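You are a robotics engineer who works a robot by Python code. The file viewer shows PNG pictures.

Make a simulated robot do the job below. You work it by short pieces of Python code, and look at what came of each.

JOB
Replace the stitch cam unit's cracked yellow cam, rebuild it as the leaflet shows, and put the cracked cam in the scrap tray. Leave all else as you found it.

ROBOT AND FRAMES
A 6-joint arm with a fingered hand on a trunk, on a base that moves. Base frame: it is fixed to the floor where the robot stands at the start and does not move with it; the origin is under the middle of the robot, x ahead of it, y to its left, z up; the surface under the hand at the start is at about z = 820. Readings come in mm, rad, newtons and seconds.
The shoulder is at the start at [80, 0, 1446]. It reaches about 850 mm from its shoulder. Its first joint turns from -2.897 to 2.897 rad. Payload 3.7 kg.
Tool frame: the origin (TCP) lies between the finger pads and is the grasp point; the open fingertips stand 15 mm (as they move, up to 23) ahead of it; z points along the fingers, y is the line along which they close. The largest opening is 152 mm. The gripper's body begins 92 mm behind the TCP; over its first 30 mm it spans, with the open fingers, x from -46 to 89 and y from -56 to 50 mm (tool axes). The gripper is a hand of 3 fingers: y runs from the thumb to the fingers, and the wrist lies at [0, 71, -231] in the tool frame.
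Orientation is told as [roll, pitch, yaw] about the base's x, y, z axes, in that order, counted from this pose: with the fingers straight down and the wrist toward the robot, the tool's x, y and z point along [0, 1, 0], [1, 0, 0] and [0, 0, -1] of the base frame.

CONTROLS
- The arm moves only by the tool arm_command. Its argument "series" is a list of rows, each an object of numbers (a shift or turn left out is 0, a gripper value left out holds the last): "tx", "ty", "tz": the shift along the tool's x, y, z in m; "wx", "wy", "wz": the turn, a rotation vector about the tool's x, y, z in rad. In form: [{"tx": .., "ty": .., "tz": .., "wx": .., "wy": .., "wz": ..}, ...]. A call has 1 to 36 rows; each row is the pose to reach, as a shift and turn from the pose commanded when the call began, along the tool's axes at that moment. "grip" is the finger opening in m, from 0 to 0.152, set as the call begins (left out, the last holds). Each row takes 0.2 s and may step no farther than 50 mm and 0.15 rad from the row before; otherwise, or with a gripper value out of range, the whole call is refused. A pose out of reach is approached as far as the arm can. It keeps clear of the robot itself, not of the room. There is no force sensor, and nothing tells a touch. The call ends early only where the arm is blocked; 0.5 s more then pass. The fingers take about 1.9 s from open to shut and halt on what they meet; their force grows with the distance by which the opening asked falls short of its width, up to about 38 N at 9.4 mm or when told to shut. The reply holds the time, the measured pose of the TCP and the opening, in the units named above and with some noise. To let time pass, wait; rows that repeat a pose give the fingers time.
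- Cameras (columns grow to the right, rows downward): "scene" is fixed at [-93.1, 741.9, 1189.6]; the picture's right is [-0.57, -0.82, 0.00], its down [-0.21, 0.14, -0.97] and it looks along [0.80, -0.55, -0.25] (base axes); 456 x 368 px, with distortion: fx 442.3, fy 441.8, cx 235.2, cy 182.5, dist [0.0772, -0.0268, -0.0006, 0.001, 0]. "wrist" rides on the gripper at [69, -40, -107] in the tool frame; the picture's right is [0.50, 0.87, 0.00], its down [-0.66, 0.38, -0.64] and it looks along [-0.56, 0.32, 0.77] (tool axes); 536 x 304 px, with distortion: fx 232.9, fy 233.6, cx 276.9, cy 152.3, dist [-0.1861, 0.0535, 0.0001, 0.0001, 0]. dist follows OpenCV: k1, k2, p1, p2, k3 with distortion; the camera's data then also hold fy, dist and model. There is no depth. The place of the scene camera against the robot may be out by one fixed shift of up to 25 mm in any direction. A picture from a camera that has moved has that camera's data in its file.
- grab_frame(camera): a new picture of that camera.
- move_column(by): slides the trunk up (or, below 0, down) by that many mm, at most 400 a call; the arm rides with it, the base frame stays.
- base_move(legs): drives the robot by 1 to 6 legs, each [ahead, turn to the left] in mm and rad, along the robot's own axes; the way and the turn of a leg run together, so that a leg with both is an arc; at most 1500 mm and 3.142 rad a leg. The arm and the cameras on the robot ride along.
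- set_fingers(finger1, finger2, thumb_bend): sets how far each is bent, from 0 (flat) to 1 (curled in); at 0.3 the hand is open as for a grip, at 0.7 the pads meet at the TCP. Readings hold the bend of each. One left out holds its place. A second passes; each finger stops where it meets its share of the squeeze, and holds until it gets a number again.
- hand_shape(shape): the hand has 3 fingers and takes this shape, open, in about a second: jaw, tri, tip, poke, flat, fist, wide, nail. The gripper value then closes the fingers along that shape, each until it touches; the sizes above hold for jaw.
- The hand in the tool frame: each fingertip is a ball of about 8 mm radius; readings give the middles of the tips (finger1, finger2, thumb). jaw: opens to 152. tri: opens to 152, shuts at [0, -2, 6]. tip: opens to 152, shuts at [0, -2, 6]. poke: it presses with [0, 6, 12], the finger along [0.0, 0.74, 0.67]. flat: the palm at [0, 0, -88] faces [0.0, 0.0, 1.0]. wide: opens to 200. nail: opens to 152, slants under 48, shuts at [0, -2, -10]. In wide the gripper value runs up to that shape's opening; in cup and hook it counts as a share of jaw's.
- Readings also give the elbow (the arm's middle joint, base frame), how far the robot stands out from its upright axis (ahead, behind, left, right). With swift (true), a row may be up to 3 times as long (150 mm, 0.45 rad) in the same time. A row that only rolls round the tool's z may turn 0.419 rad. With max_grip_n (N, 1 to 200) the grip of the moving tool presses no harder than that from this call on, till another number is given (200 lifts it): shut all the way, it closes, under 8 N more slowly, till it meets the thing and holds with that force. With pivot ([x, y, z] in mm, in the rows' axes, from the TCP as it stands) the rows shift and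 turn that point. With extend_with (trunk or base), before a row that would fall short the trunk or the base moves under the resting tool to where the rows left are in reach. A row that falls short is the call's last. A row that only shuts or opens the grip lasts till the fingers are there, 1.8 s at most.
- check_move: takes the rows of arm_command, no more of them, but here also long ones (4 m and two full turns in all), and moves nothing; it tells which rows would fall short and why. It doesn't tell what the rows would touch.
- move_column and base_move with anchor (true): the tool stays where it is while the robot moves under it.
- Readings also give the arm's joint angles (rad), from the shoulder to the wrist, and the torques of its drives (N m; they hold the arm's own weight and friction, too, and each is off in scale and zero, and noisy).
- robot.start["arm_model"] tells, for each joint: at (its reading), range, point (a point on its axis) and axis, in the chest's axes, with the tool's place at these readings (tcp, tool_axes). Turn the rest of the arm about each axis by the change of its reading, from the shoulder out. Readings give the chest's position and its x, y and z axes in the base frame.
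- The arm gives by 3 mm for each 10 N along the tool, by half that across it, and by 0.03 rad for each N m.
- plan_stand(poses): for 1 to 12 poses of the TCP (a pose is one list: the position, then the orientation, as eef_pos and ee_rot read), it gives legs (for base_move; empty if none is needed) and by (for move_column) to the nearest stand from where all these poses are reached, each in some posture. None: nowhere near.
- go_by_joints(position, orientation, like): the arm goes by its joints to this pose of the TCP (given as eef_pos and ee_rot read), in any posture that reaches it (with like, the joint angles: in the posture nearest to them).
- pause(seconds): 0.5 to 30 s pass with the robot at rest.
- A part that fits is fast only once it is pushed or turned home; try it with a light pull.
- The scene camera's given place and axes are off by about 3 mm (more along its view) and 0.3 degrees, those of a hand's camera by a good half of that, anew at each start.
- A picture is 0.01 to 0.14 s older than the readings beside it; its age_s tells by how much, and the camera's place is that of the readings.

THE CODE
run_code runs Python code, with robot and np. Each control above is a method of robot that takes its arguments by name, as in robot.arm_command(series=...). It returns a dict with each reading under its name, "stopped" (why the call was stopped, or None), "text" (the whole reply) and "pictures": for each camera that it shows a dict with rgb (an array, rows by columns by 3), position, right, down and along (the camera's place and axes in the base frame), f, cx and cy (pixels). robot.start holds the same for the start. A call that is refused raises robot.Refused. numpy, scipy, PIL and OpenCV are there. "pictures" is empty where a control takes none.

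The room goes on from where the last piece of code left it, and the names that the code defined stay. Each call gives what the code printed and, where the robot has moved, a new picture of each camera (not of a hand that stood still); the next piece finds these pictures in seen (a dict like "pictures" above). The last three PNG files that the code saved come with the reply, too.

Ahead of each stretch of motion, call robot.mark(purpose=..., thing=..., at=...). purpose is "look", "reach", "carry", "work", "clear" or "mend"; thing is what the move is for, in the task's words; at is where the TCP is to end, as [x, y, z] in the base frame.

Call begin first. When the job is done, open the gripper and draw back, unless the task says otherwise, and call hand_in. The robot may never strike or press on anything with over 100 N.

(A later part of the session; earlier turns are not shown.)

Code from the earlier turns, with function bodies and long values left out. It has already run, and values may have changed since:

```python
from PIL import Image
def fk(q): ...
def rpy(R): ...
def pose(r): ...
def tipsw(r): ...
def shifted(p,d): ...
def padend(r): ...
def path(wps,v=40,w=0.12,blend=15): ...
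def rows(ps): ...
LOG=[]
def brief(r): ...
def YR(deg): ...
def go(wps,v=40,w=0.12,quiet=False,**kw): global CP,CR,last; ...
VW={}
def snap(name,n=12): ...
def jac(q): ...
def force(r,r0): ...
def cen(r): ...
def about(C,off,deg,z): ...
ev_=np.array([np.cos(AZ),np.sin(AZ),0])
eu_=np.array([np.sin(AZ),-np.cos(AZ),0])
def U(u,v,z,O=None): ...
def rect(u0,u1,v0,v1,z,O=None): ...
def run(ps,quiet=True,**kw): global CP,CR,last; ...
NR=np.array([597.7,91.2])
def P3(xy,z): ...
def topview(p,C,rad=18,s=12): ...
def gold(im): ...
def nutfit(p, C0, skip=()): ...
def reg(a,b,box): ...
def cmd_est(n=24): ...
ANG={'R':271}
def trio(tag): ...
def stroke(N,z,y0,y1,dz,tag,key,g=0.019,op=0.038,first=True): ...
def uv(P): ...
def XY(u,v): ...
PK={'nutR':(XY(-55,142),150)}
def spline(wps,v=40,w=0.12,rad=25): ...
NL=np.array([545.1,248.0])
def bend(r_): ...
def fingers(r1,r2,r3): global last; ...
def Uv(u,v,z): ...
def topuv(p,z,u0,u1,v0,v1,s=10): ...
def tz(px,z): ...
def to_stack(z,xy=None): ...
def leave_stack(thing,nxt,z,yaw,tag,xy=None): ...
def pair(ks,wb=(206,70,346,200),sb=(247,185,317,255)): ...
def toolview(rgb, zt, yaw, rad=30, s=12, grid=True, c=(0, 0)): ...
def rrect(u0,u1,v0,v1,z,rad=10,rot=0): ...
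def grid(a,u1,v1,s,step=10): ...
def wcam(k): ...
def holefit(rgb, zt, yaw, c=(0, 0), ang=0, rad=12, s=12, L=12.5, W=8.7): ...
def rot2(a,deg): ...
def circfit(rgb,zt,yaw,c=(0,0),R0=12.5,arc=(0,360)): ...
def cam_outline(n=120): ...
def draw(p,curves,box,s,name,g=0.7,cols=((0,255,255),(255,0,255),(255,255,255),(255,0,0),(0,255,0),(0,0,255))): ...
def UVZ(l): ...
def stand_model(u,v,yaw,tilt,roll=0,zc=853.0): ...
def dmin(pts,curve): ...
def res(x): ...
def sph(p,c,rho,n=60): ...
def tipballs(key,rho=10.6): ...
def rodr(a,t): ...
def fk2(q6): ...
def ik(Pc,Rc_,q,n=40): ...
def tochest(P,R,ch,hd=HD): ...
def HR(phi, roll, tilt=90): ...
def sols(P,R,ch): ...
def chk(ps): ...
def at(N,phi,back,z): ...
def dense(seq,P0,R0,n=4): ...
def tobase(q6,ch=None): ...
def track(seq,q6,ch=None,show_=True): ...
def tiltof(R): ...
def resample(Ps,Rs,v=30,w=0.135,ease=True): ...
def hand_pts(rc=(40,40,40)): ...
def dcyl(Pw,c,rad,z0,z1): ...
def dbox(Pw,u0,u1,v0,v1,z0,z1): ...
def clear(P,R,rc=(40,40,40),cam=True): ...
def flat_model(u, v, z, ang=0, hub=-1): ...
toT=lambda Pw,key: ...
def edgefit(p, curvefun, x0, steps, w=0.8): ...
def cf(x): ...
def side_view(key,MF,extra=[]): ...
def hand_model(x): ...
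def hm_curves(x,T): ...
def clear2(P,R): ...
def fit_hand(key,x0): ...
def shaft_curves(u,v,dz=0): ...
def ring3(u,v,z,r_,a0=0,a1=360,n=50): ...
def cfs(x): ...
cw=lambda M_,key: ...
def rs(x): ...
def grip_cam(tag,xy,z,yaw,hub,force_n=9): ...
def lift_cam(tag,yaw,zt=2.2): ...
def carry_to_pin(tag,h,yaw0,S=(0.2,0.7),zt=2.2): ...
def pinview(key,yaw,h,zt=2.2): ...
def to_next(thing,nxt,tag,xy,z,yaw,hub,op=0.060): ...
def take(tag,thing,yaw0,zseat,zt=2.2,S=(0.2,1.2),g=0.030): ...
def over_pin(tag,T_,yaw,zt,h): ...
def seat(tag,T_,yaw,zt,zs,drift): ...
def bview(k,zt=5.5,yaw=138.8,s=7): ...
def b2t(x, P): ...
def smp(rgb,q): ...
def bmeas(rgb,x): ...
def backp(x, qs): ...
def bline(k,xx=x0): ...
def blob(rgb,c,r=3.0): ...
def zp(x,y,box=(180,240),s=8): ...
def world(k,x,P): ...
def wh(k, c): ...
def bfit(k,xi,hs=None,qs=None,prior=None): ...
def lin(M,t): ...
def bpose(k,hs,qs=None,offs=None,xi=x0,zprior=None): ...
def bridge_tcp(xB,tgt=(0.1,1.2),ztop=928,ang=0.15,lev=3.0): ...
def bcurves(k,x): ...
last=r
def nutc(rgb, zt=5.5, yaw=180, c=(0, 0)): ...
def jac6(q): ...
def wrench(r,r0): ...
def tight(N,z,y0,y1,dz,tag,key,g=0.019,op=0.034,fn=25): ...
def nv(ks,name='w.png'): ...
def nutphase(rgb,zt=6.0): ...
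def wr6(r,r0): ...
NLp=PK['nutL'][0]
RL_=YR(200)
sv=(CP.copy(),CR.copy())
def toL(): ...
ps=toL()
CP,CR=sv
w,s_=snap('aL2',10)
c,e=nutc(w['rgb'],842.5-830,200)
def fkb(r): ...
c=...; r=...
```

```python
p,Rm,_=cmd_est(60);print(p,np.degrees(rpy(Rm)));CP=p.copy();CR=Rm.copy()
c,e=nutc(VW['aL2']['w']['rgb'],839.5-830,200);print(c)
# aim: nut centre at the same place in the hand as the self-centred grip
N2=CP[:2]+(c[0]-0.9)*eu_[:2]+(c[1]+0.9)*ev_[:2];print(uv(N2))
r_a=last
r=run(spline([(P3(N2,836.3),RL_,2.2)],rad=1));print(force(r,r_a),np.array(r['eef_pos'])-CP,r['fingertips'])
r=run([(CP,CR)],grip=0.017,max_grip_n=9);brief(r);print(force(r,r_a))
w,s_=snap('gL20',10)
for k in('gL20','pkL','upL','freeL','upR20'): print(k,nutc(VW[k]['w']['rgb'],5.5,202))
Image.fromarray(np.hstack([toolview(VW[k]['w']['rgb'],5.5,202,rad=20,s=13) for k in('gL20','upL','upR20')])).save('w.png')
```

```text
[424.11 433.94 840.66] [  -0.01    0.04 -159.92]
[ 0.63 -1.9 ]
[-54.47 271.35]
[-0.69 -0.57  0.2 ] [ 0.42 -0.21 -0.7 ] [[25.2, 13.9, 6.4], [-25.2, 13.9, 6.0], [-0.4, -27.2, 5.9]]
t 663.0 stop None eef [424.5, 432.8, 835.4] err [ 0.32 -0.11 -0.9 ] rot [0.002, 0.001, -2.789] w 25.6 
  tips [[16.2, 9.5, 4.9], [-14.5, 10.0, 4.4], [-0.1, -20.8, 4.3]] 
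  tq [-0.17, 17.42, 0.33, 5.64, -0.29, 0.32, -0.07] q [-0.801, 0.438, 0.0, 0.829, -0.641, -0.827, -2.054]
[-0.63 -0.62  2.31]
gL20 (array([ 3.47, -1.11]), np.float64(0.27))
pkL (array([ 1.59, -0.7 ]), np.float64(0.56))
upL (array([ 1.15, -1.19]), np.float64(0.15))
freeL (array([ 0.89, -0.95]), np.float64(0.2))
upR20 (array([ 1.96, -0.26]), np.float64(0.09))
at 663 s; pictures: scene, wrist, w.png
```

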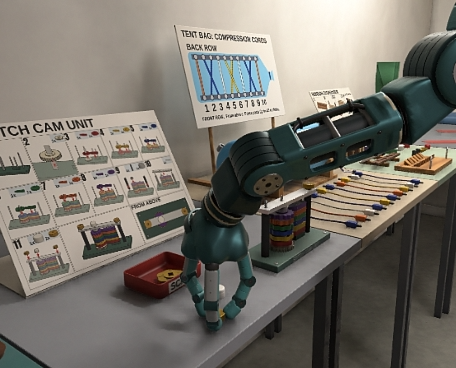

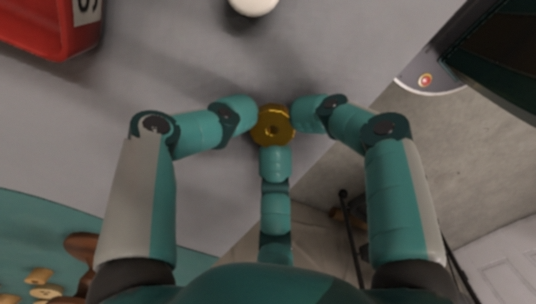

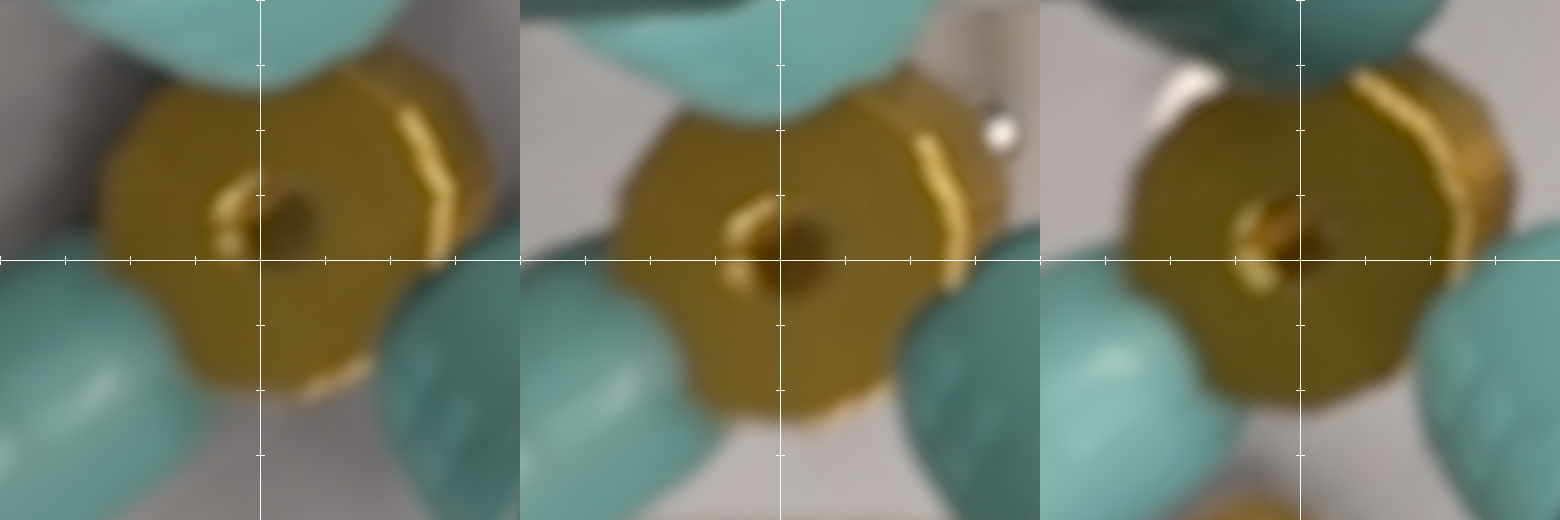

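```python
robot.mark(purpose='carry',thing='left nut',at=P3(NL,949).tolist())
xy=CP[:2].copy()
r=run(spline([(P3(xy,841),RL_,3),(P3(xy,852),RL_,7)],rad=2));w,s_=snap('pL20',8)
g=reg(VW['gL20']['w']['rgb'],w['rgb'],(262,118,284,138));print(g,r['fingertips'])
g2=reg(VW['upL']['w']['rgb'],w['rgb'],(266,122,282,138));print('vs upL',g2)
if np.abs(g[:2]).max()<0.8:
    R201=YR(201);TL=NL-2.0*eu_[:2]+0.4*ev_[:2]
    ps=spline([(P3(xy,925),RL_,24),(P3(XY(-30,160),975),RL_,30),(P3(XY(-4,70),975),R201,26),(P3(TL,971),R201,9),(P3(TL,968),R201,4)],rad=30)
    c=chk(ps);print(len(ps),c)
    if not c:
        r=run(ps);brief(r);w,s_=snap('hL20',10)
        print(nutc(w['rgb'],5.5,201),nutc(VW['upL']['w']['rgb'],5.5,201))
        Image.fromarray(np.vstack([np.hstack([toolview(VW[k]['w']['rgb'],zt,201,rad=22,s=14) for k in('upL','hL20')]) for zt in(5.5,967-928)])).save('w.png')
        Image.fromarray(np.hstack([draw(VW[k]['s'],[],(245,172,290,222),16,None) for k in('upL','hL20')])).save('s.png')
```

```text
[-0.04 -0.06  0.97 -0.37] [[16.2, 9.5, 4.9], [-14.5, 10.0, 4.4], [-0.1, -20.8, 4.3]]
vs upL [-2.09 -2.3   1.04 -1.23]
14 None
t 667.4 stop None eef [542.6, 247.9, 967.8] err [-0.48  0.16 -0.2 ] rot [-0.002, 0.002, -2.778] w 25.0 
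  tips [[15.2, 9.4, 4.4], [-14.8, 8.1, 5.3], [-0.1, -20.8, 4.3]] 
  tq [-0.62, 13.25, 0.12, 6.59, -0.03, 0.73, -0.05] q [-0.241, 0.194, 0.0, 1.717, -0.122, -1.223, -2.96]
(array([ 3.67, -2.13]), np.float64(0.14)) (array([ 1.13, -1.21]), np.float64(0.15))
at 667 s; pictures: scene, wrist, w.png, s.png
```

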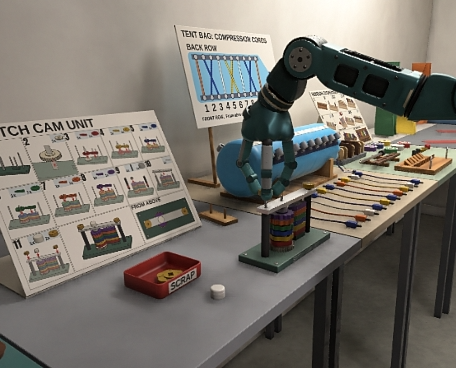

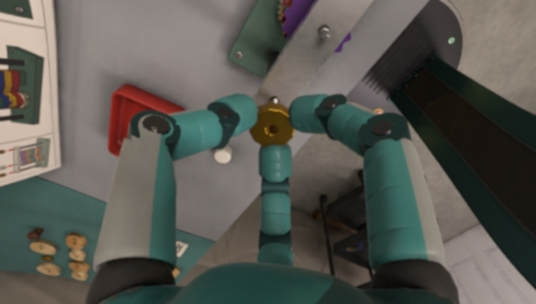

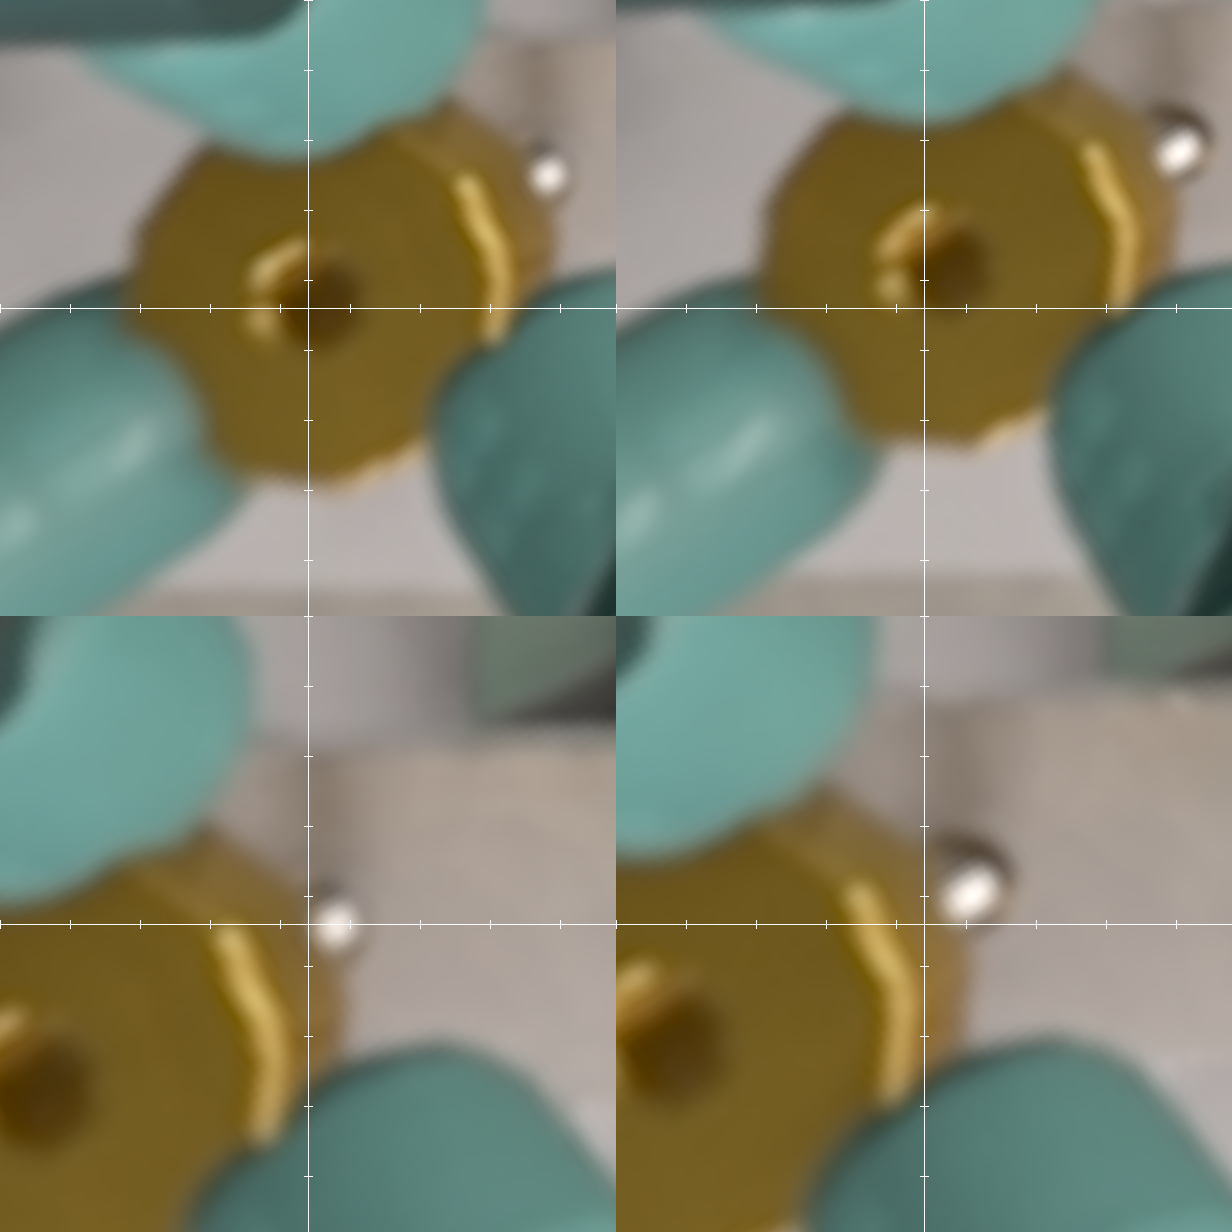

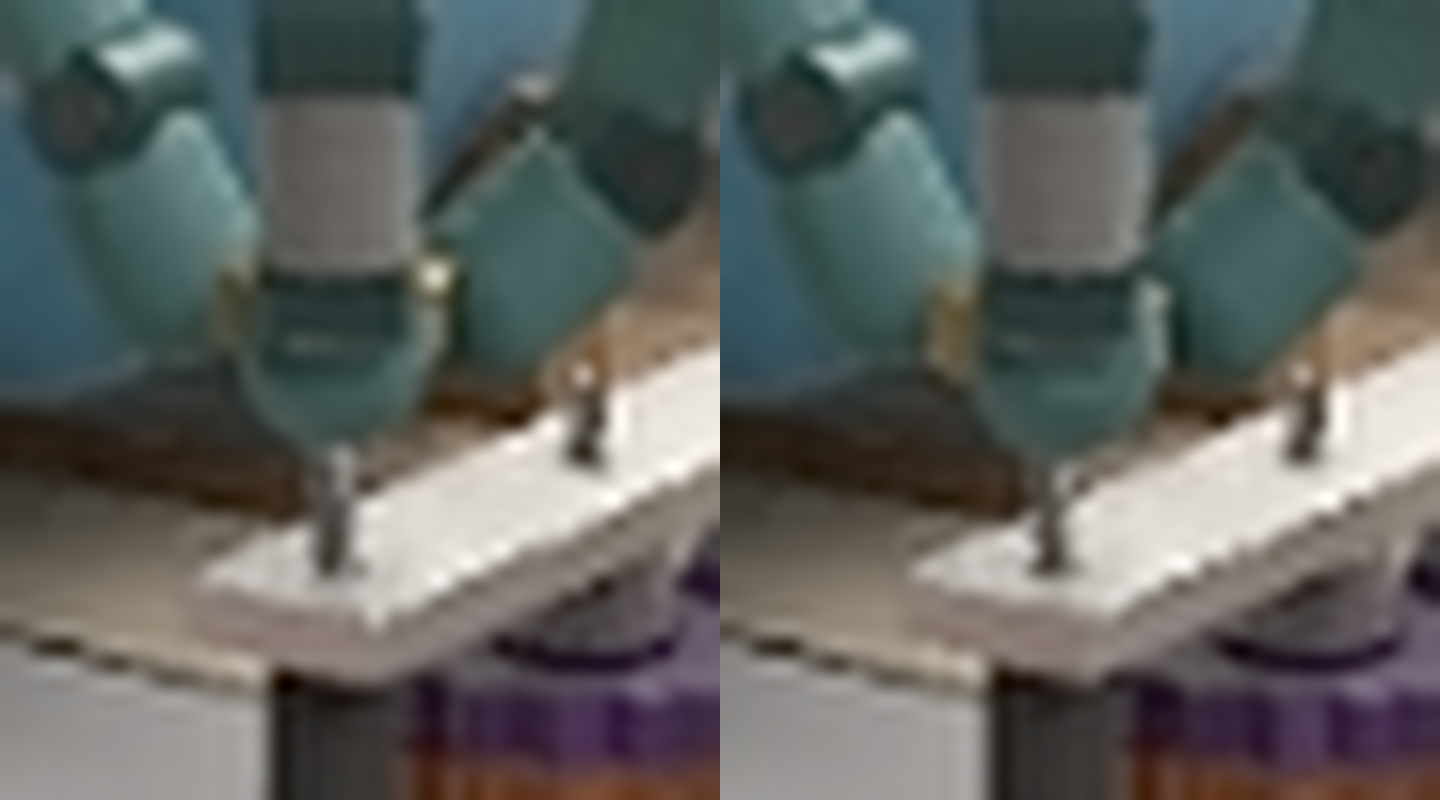

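```python
r_a=last;TL2=TL+0.1*eu_[:2]-1.3*ev_[:2];c0=nutc(w['rgb'],5.5,201)[0]
r=run(spline([(P3(TL2,965.5),R201,2.5),(P3(TL2,957),R201,2.2)],rad=1));F=force(r,r_a);w,s_=snap('iL20',8);c1=nutc(w['rgb'],5.5,201)[0];print(F,c0,c1,np.array(r['eef_pos'])-CP,r['fingertips'])
Image.fromarray(np.hstack([toolview(VW[k]['w']['rgb'],5.5,201,rad=20,s=13) for k in('hL20','iL20','freeL')])).save('w.png')
Image.fromarray(np.hstack([draw(VW[k]['s'],[],(245,172,290,222),12,None) for k in('hL20','iL20','freeL')])).save('s.png')
```

```text
[ 1.88 -0.8  -1.89] [ 3.67 -2.13] [ 3.61 -1.91] [-0.49  0.66 -0.7 ] [[15.2, 9.4, 4.4], [-14.9, 8.9, 5.3], [-0.1, -20.0, 6.5]]
at 669 s; pictures: scene, wrist, w.png, s.png
```

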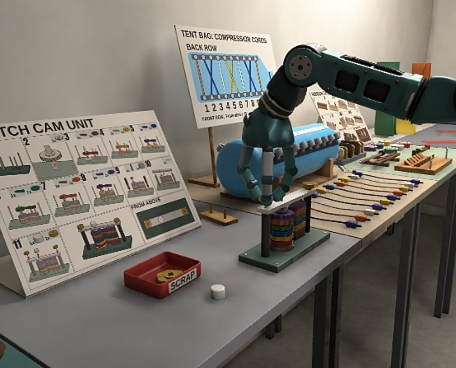

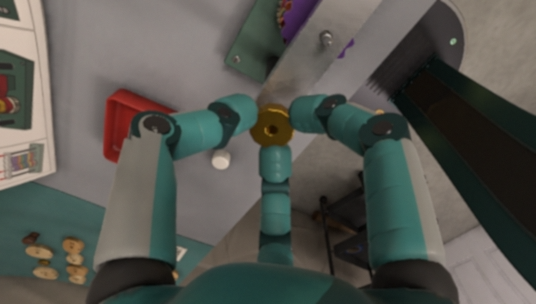

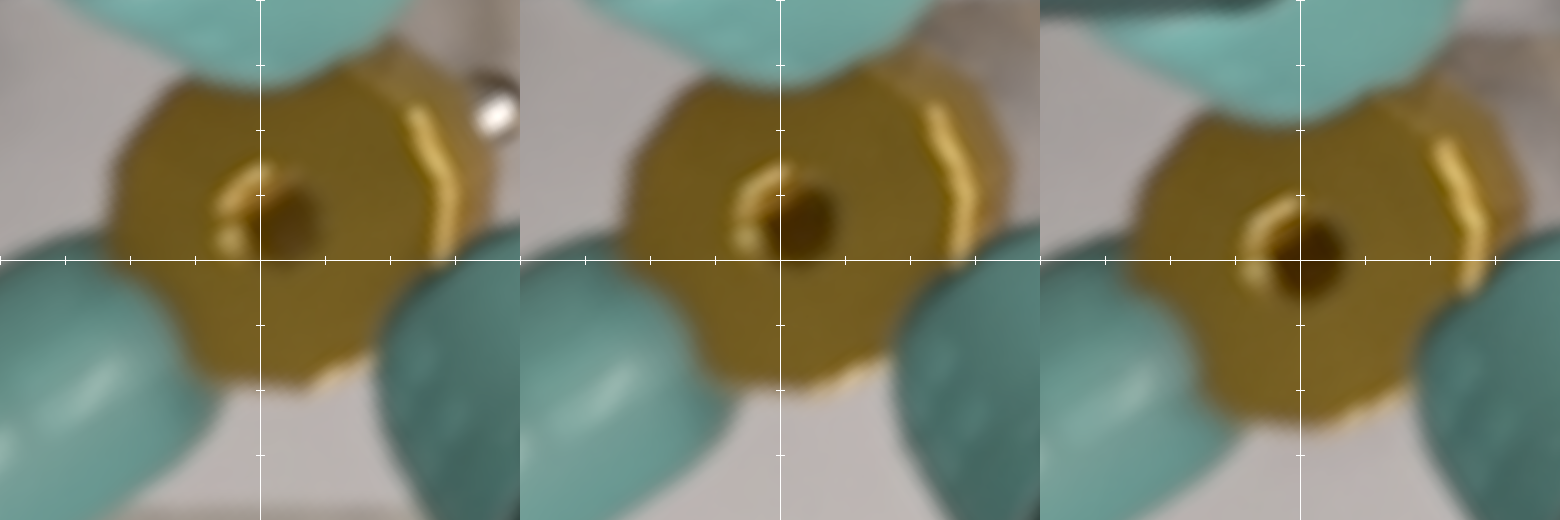

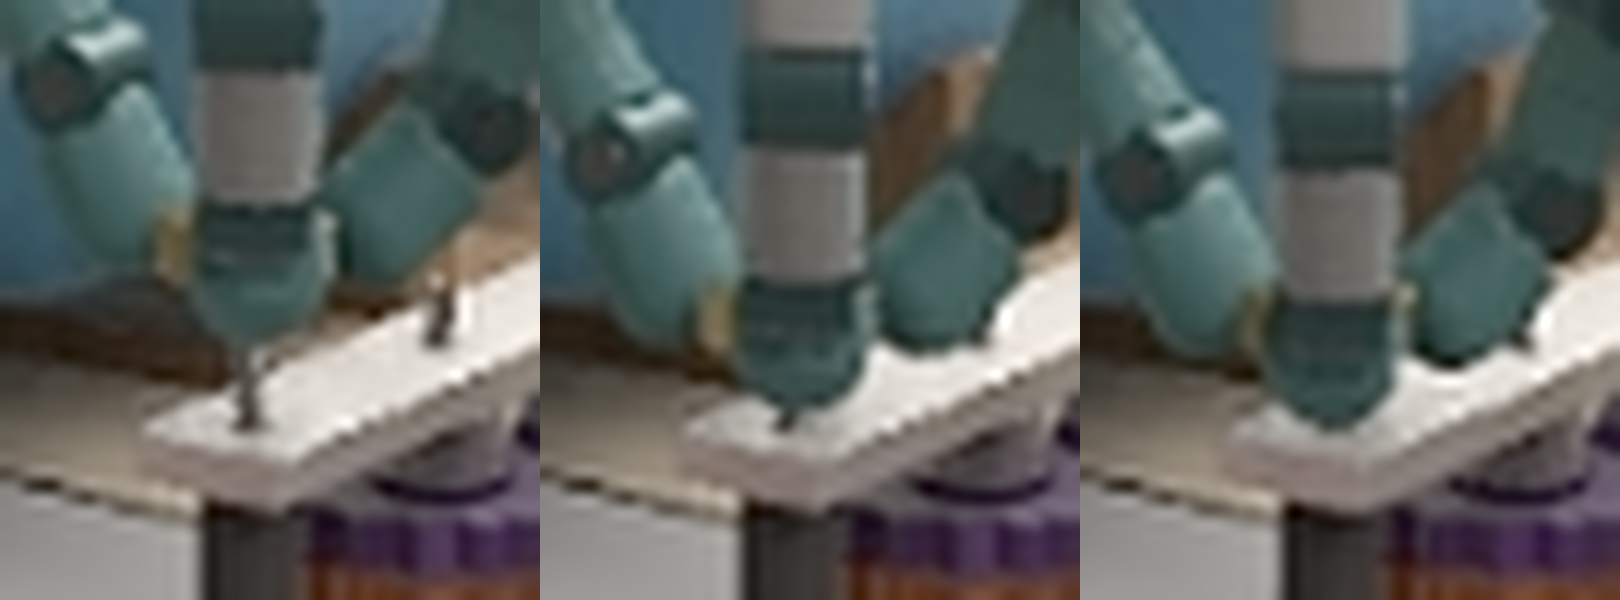

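```python
r=run(spline([(P3(TL2,950.3),R201,2)],rad=1));F=force(r,r_a);w,s_=snap('jL20',8);print(F,nutc(w['rgb'],5.5,201),np.array(r['eef_pos'])-CP,r['fingertips'])
robot.mark(purpose='work',thing='left nut',at=P3(NL,948).tolist())
off0=(uv(NL)-uv(TL2))
ys=np.linspace(195,94,8)
ps=[(P3(XY(*(uv(NL)-rot2(off0,a-201)*(1-0.3*(201-a)/107))),950.3-1.2*(201-a)/107),YR(a)) for a in ys]
c=chk(ps);print(c)
if not c and F[2]>-12:
    r=run(ps,max_grip_n=18);brief(r);ANG['L2']=107
    w,s_=snap('uL1',6);print(nutphase(VW['jL20']['w']['rgb']),nutphase(w['rgb']))
    nv(['iL20','jL20','uL1','gL0'])
    Image.fromarray(np.hstack([draw(VW[k]['s'],[],(245,172,290,222),12,None) for k in('jL20','uL1','gL0')])).save('s.png')
```

```text
[ 2.83 -1.19 -2.56] (array([ 3.02, -1.28]), np.float64(0.25)) [-0.39  0.26  0.3 ] [[15.2, 9.4, 4.4], [-14.9, 8.9, 5.3], [-0.1, -20.0, 6.5]]
None
t 672.3 stop None eef [545.0, 250.7, 949.5] err [0.57 1.39 0.4 ] rot [-0.009, 0.005, 1.64] w 24.4 
  tips [[15.0, 8.4, 4.1], [-13.7, 7.7, 5.7], [-0.1, -20.0, 6.5]] 
  tq [2.54, 15.47, 0.53, 4.2, -0.53, -0.42, -0.01] q [-0.354, 0.522, 0.0, 1.129, -0.635, -1.997, -1.147]
(np.float64(19.0), np.float64(0.26)) (np.float64(18.7), np.float64(0.29))
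at 672 s; pictures: scene, wrist, w.png, s.png
```

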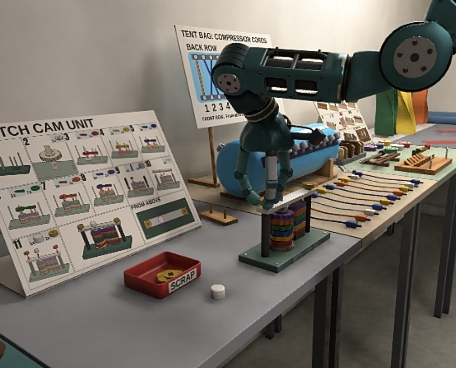

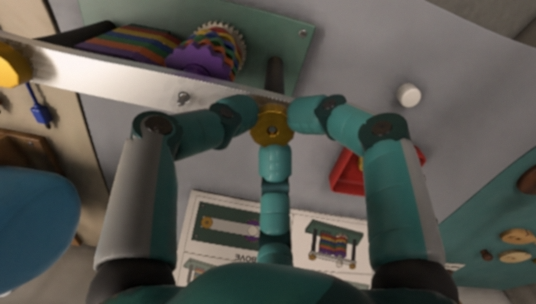

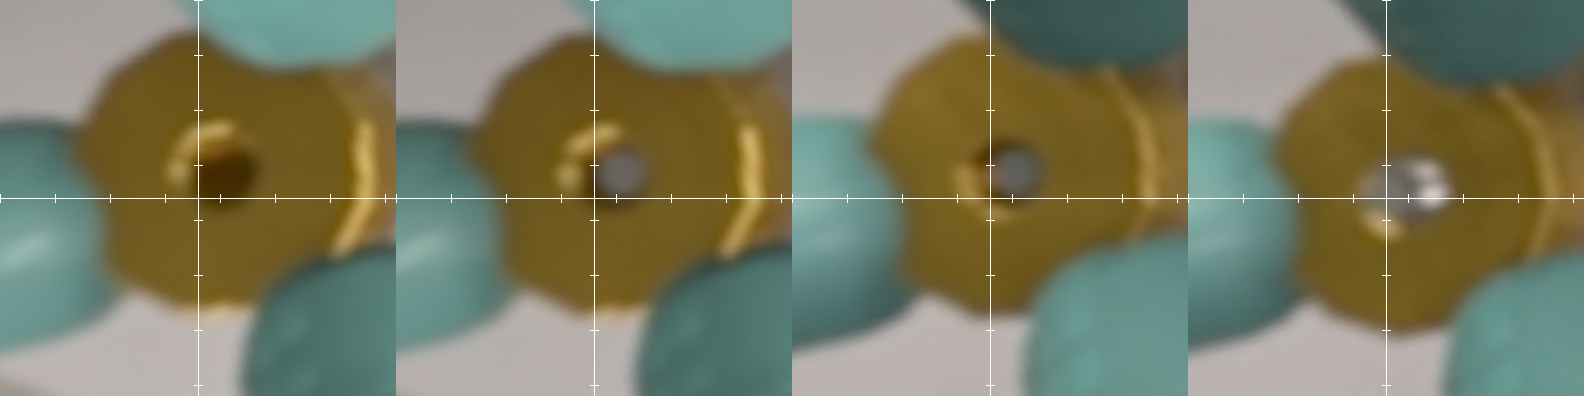

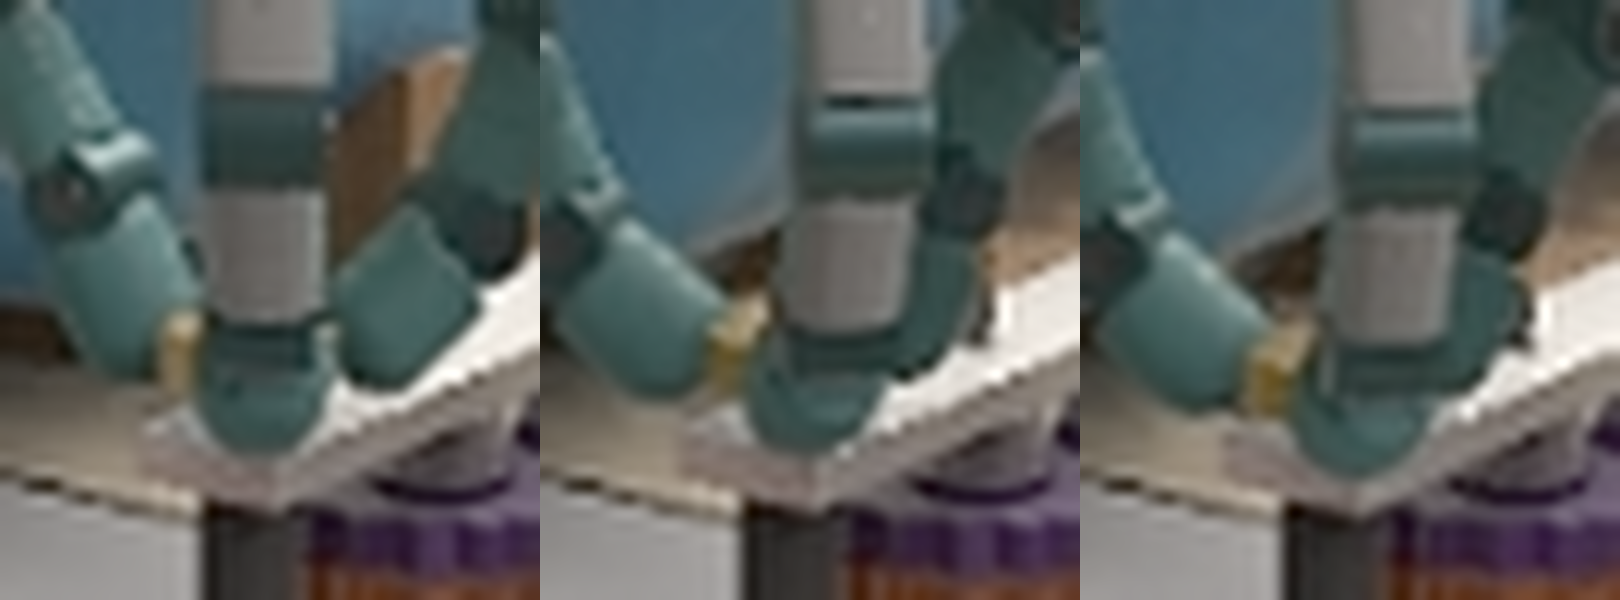

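```python
def Lstroke(i,z,dz,**kw):
    global CP,CR
    r=tight(NL,z,201.5,94.5,dz,'L2_%d'%i,'L2',**kw)
    po,pu=nutphase(VW['oL2_%d'%i]['w']['rgb']),nutphase(VW['uL2_%d'%i]['w']['rgb'])
    sl=(pu[0]-po[0]+10)%30-10;p,Rm,_=cmd_est(16)
    print('   phase',po,pu,'slip',round(sl,1),'cmd drift',(p-CP).round(1))
    return r,sl
for i in (2,3,4):
    r,sl=Lstroke(i,949.4,-2.3)
nv(['uL1','uL2_2','uL2_3','uL2_4']);nv(['oL2_2','oL2_3','oL2_4'],'t.png')
```

```text
L2_2 t 678.7 ang 214.0 open z 949.6 [6.68, -0.08, 0.55, -0.05] grip z 949.6 | end err [-0.3  0.1  0.4] tq [-1.24, 18.72, 0.48, 5.01, 0.1, -0.32, -0.17] w 25.9 rot 94.7 None
   phase (np.float64(2.1), np.float64(0.55)) (np.float64(1.7), np.float64(0.21)) slip -0.4 cmd drift [-0.5  0.1  0.6]
L2_3 t 685.0 ang 321.0 open z 949.1 [6.08, 0.01, 0.78, -0.1] grip z 947.8 | end err [-1.4 -0.5  0.5] tq [1.1, 14.8, 0.36, 4.83, -0.56, -1.16, -0.18] w 24.9 rot 94.3 None
   phase (np.float64(14.8), np.float64(0.27)) (np.float64(17.3), np.float64(0.24)) slip 2.5 cmd drift [0.  0.5 0.2]
L2_4 t 690.6 ang 428.0 open z 949.5 [6.77, 0.09, 0.82, -0.13] grip z 947.7 | end err [-0.8  1.5  1.1] tq [2.97, 17.04, 0.52, 5.16, -0.84, -0.26, 0.1] w 25.9 rot 94.3 None
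   phase (np.float64(0.2), np.float64(0.48)) (np.float64(1.8), np.float64(0.41)) slip 1.6 cmd drift [-0.5 -0.2  0.4]
at 691 s; pictures: scene, wrist, w.png, t.png
```

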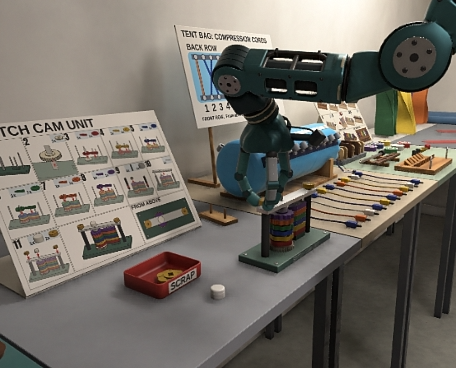

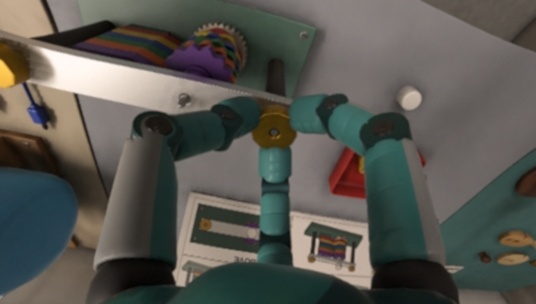

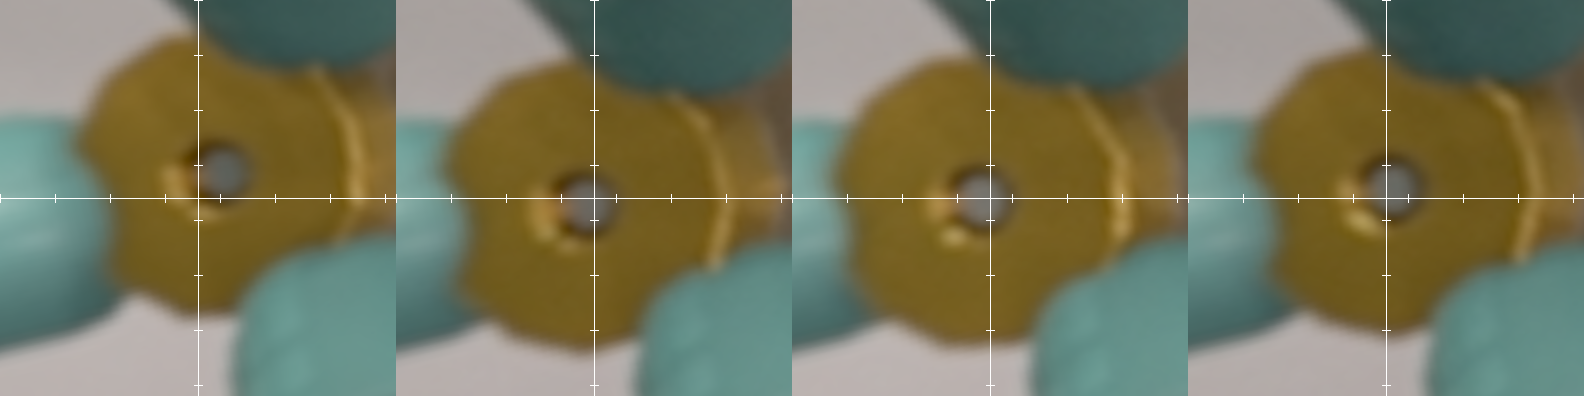

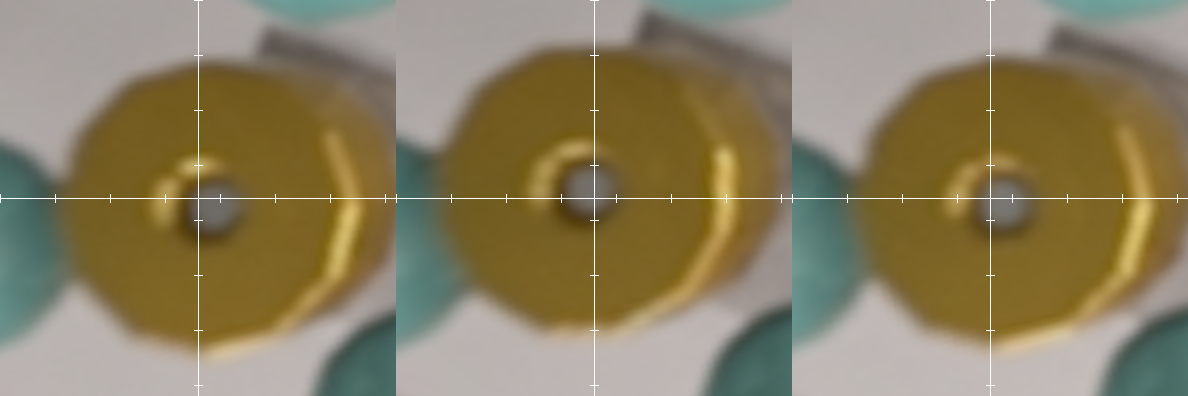

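```python
for i in range(5,15):
    r,sl=Lstroke(i,948.7 if i<10 else 948.1,-1.5 if i<10 else -1.2)
    if r['stopped'] or np.degrees(r['ee_rot'][2])%360>95.2 or r['joint torques'][6]>0.4 or abs(sl-1.5)>6: print('resistance');break
nv(['uL2_%d'%j for j in range(i-2,i+1)]+['gL0']);nv(['oL2_%d'%j for j in (6,9,i)]+['aL'],'t.png')
```

```text
L2_5 t 697.1 ang 535.0 open z 947.2 [5.43, 0.06, 0.63, -0.09] grip z 948.5 | end err [-1.7 -1.   0. ] tq [0.04, 20.44, 0.33, 6.38, -0.18, 0.26, 0.08] w 24.8 rot 94.6 None
   phase (np.float64(13.6), np.float64(0.29)) (np.float64(16.7), np.float64(0.37)) slip 3.1 cmd drift [-0.2  0.2 -0.1]
L2_6 t 702.7 ang 642.0 open z 950.8 [6.37, -0.09, 0.82, -0.09] grip z 948.2 | end err [ 0.  -0.6 -0.3] tq [-0.96, 16.21, 0.05, 4.15, -0.04, -1.12, -0.15] w 26.3 rot 94.4 None
   phase (np.float64(0.2), np.float64(0.61)) (np.float64(1.6), np.float64(0.37)) slip 1.4 cmd drift [-0.4  0.1  0.1]
L2_7 t 708.2 ang 749.0 open z 948.5 [6.38, 0.03, 0.77, -0.11] grip z 948.8 | end err [-1.6  1.4 -0.6] tq [1.11, 17.35, 0.57, 5.12, -0.77, -0.27, 0.05] w 24.8 rot 94.3 None
   phase (np.float64(13.5), np.float64(0.32)) (np.float64(17.3), np.float64(0.26)) slip 3.8 cmd drift [-0.6  0.3  0.1]
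L2_8 t 714.6 ang 856.0 open z 948.9 [5.91, 0.03, 0.83, -0.07] grip z 948.0 | end err [-2.  -1.3  0. ] tq [0.79, 18.51, 0.36, 5.54, -0.54, -0.2, -0.06] w 24.7 rot 94.3 None
   phase (np.float64(0.1), np.float64(0.64)) (np.float64(2.3), np.float64(0.35)) slip 2.2 cmd drift [-0.2  0.3  0.1]
L2_9 t 720.8 ang 963.0 open z 948.8 [6.05, -0.02, 0.82, -0.19] grip z 946.6 | end err [ 1.2 -0.2  0.8] tq [-0.16, 15.66, 0.46, 4.48, -0.59, -1.44, -0.26] w 25.1 rot 94.0 None
   phase (np.float64(13.2), np.float64(0.2)) (np.float64(17.0), np.float64(0.2)) slip 3.8 cmd drift [-0.4  0.  -0.1]
L2_10 t 726.3 ang 1070.0 open z 948.6 [6.13, -0.07, 0.66, -0.06] grip z 946.7 | end err [-1.7  1.6 -1.1] tq [2.38, 18.92, 0.47, 5.78, -0.95, -0.03, 0.19] w 25.4 rot 94.5 None
   phase (np.float64(1.1), np.float64(0.71)) (np.float64(0.2), np.float64(0.44)) slip -0.9 cmd drift [-0.3  0.1  0.1]
L2_11 t 732.7 ang 1177.0 open z 947.6 [6.8, 0.06, 0.76, -0.08] grip z 946.7 | end err [-1.7  0.6 -0.6] tq [-1.18, 20.95, 0.39, 7.23, -0.39, 0.03, -0.02] w 25.2 rot 94.4 None
   phase (np.float64(13.5), np.float64(0.3)) (np.float64(16.2), np.float64(0.24)) slip 2.7 cmd drift [ 0.  0. -0.]
L2_12 t 739.0 ang 1284.0 open z 947.1 [6.31, 0.01, 0.75, -0.03] grip z 947.3 | end err [-0.7 -0.3 -1. ] tq [0.95, 15.47, 0.34, 4.16, -0.29, -0.84, -0.19] w 24.7 rot 94.4 None
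   phase (np.float64(0.8), np.float64(0.31)) (np.float64(1.7), np.float64(0.15)) slip 0.9 cmd drift [-0.3  0.1  0.1]
L2_13 t 745.2 ang 1391.0 open z 947.0 [6.89, 0.07, 0.77, -0.09] grip z 946.8 | end err [0.5 0.2 0.1] tq [1.16, 22.24, 0.0, 7.11, -0.74, 0.18, 0.13] w 23.6 rot 94.7 None
   phase (np.float64(13.7), np.float64(0.28)) (np.float64(16.2), np.float64(0.18)) slip 2.5 cmd drift [-0.2  0.1 -0.3]
L2_14 t 752.2 ang 1498.0 open z 948.7 [6.9, 0.01, 0.54, -0.17] grip z 947.4 | end err [-1.7  0.6  0.8] tq [-0.84, 22.79, 0.28, 7.03, -0.32, 0.64, 0.16] w 24.9 rot 94.8 None
   phase (np.float64(29.2), np.float64(0.43)) (np.float64(2.8), np.float64(0.24)) slip 3.6 cmd drift [-0.1 -0.1 -0.3]
at 752 s; pictures: scene, wrist, w.png, t.png
```

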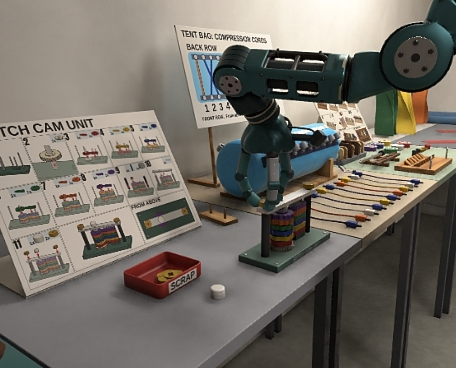

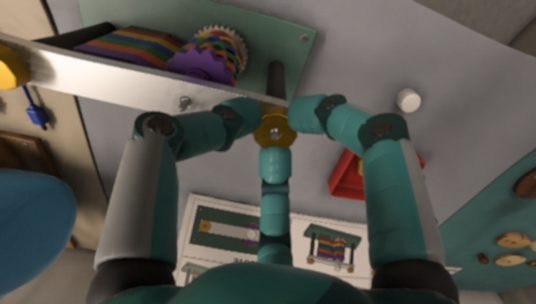

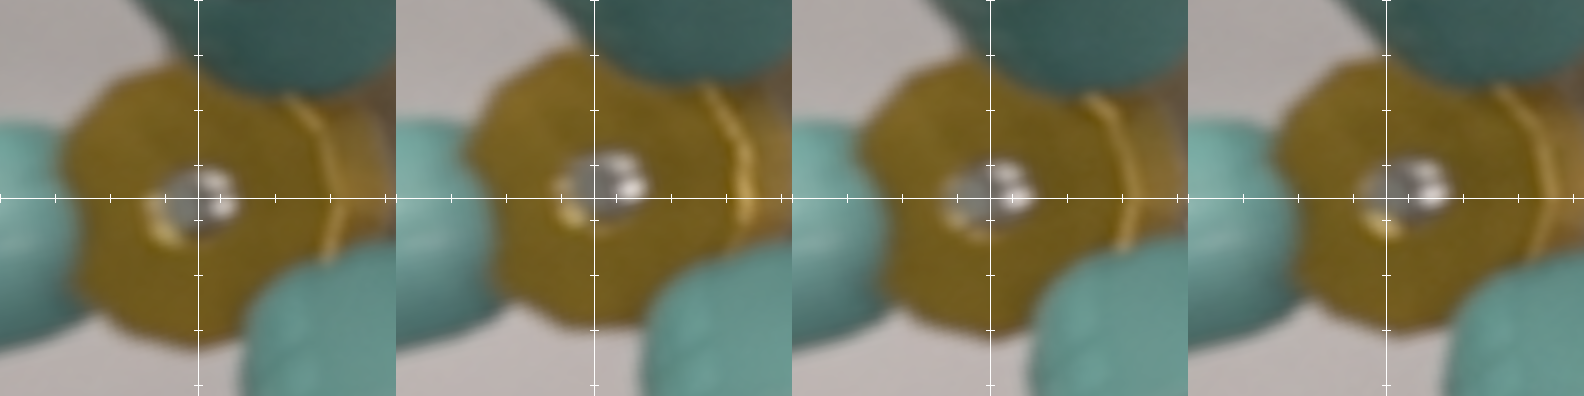

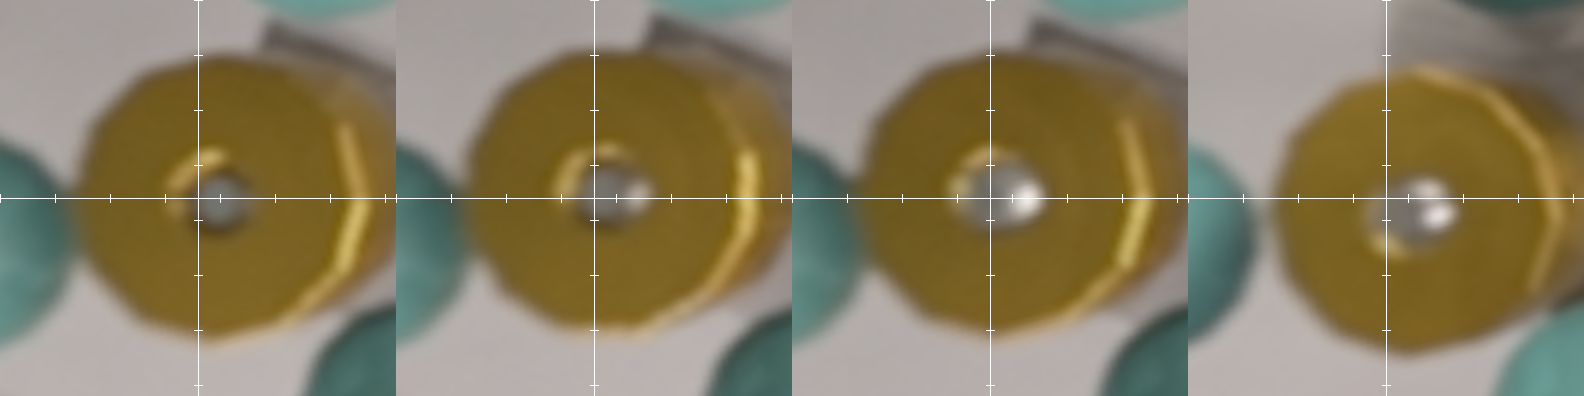

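```python
y=94.5;ys=np.linspace(y+4,170,5)
ro=run([(CP,CR)]+[(P3(NL,948.1),YR(a)) for a in ys],grip=0.034);w,s_=snap('oL2_15',6);p0=nutphase(w['rgb']);print('open',p0,(p0[0]+170-180)%30,ro['joint torques'])
r0=run([(CP,CR)],grip=0.018,max_grip_n=30);w,s_=snap('gL2_15',6);print('grip',nutphase(w['rgb']),r0['joint torques'],r0['eef_pos'])
r=run([(P3(NL,947.2),YR(a)) for a in (166,156,146,136,130)]);w,s_=snap('uL2_15',6);p2=nutphase(w['rgb'])
y=np.degrees(r['ee_rot'][2])%360;print(p2,'yaw',y.round(1),'world phase',((p2[0]+y-180)%30).round(1),r['joint torques'],r['gripper_width'],r['eef_pos'])
nv(['oL2_15','gL2_15','uL2_15'])
```

```text
open (np.float64(16.5), np.float64(0.14)) 6.5 [0.64, 14.3, 0.65, 6.49, -0.12, 0.29, -0.08]
grip (np.float64(17.7), np.float64(0.14)) [1.26, 15.45, 0.37, 8.1, -0.66, 1.11, -0.12] [542.9, 248.3, 948.6]
(np.float64(20.2), np.float64(0.14)) yaw 130.2 world phase 0.4 [0.64, 18.6, 0.44, 6.8, -0.86, 0.46, 0.13] 25.3 [543.2, 248.7, 948.2]
at 757 s; pictures: scene, wrist, w.png
```

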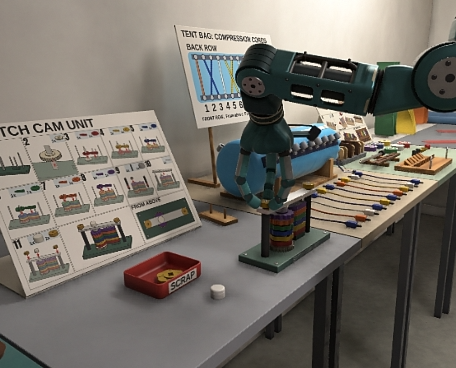

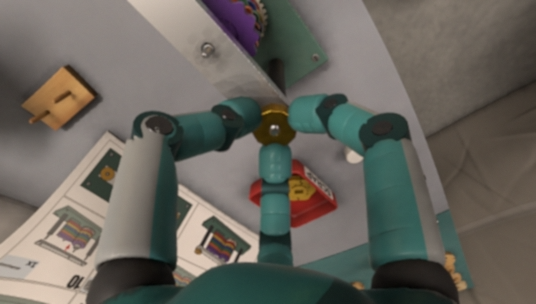

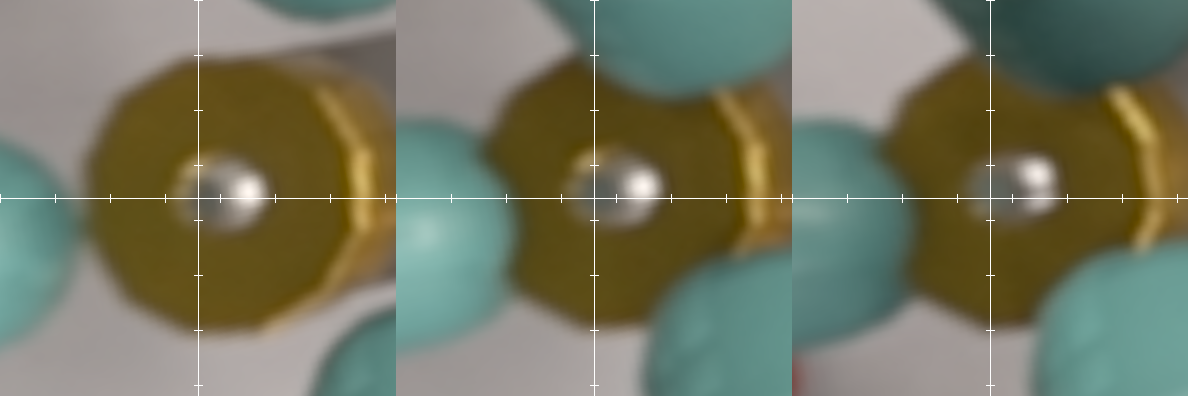

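```python
r=run([(P3(NL,947.0),YR(a)) for a in (126,118,110,102,96)]);w,s_=snap('vL2_15',6);p2=nutphase(w['rgb'])
y=np.degrees(r['ee_rot'][2])%360;print(p2,'yaw',y.round(1),'world phase',((p2[0]+y-180)%30).round(1),r['joint torques'],r['gripper_width'],r['eef_pos'])
nv(['gL2_15','uL2_15','vL2_15','gL0'])
```

```text
(np.float64(29.3), np.float64(0.3)) yaw 96.0 world phase 5.3 [-1.96, 15.65, 0.64, 4.99, 0.12, -1.23, -0.14] 25.7 [546.1, 247.4, 947.3]
at 759 s; pictures: scene, wrist, w.png
```

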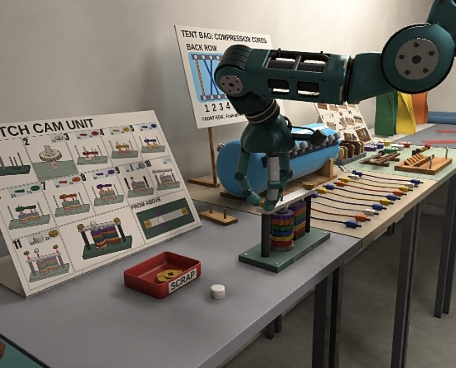

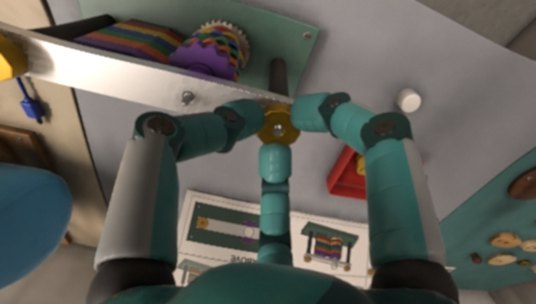

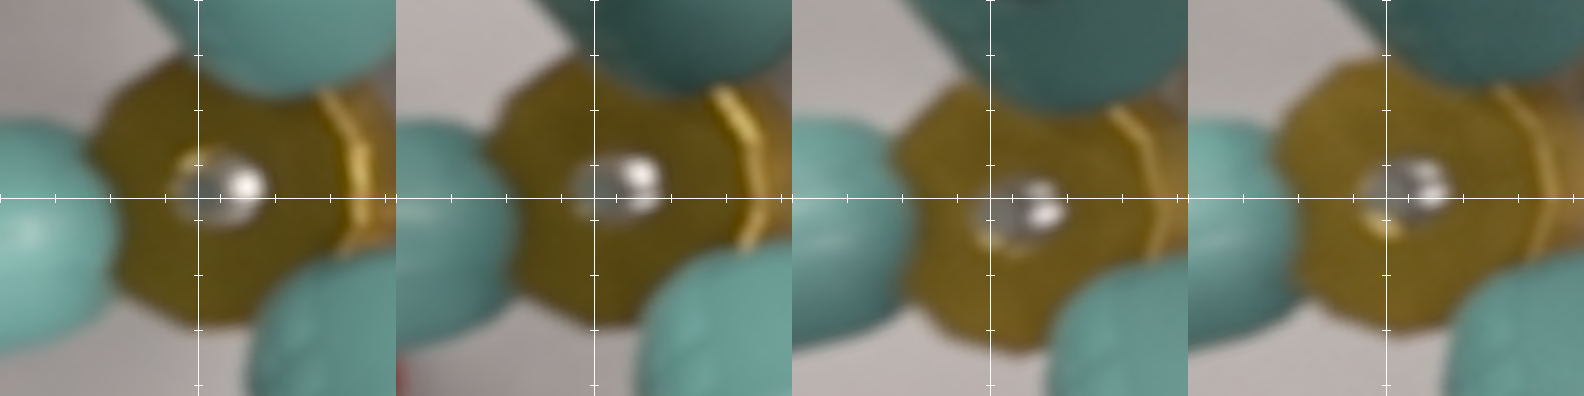

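```python
ys=np.linspace(100,168,5)
ro=run([(CP,CR)]+[(P3(NL,948.2),YR(a)) for a in ys[:-1]]+[(P3(NL,947.6),YR(165)),(P3(NL,946.8),YR(168))],grip=0.034);w,s_=snap('oL2_16',6);p0=nutphase(w['rgb']);print('open',p0,(p0[0]+168-180)%30,ro['joint torques'],ro['eef_pos'])
r0=run([(CP,CR)],grip=0.018,max_grip_n=30);w,s_=snap('gL2_16',6);print('grip',nutphase(w['rgb']),r0['joint torques'],r0['eef_pos'],r0['gripper_width'])
r=run([(P3(NL,946.6),YR(a)) for a in (164,157,150,144)]);w,s_=snap('uL2_16',6);p2=nutphase(w['rgb'])
y=np.degrees(r['ee_rot'][2])%360;print(p2,'yaw',y.round(1),'world phase',((p2[0]+y-180)%30).round(1),r['joint torques'],r['gripper_width'],r['eef_pos'])
nv(['oL2_16','gL2_16','uL2_16'])
```

```text
open (np.float64(18.0), np.float64(0.14)) 6.0 [-0.42, 13.3, 0.29, 6.75, -0.31, 0.38, -0.09] [546.5, 249.5, 946.0]
grip (np.float64(17.7), np.float64(0.21)) [-1.04, 16.68, 0.57, 6.74, -0.11, 0.94, -0.02] [544.4, 247.8, 946.2] 23.5
(np.float64(0.1), np.float64(0.16)) yaw 144.6 world phase 24.7 [-1.45, 18.92, 0.33, 7.74, -0.36, 0.98, 0.38] 23.5 [544.1, 247.1, 946.0]
at 764 s; pictures: scene, wrist, w.png
```

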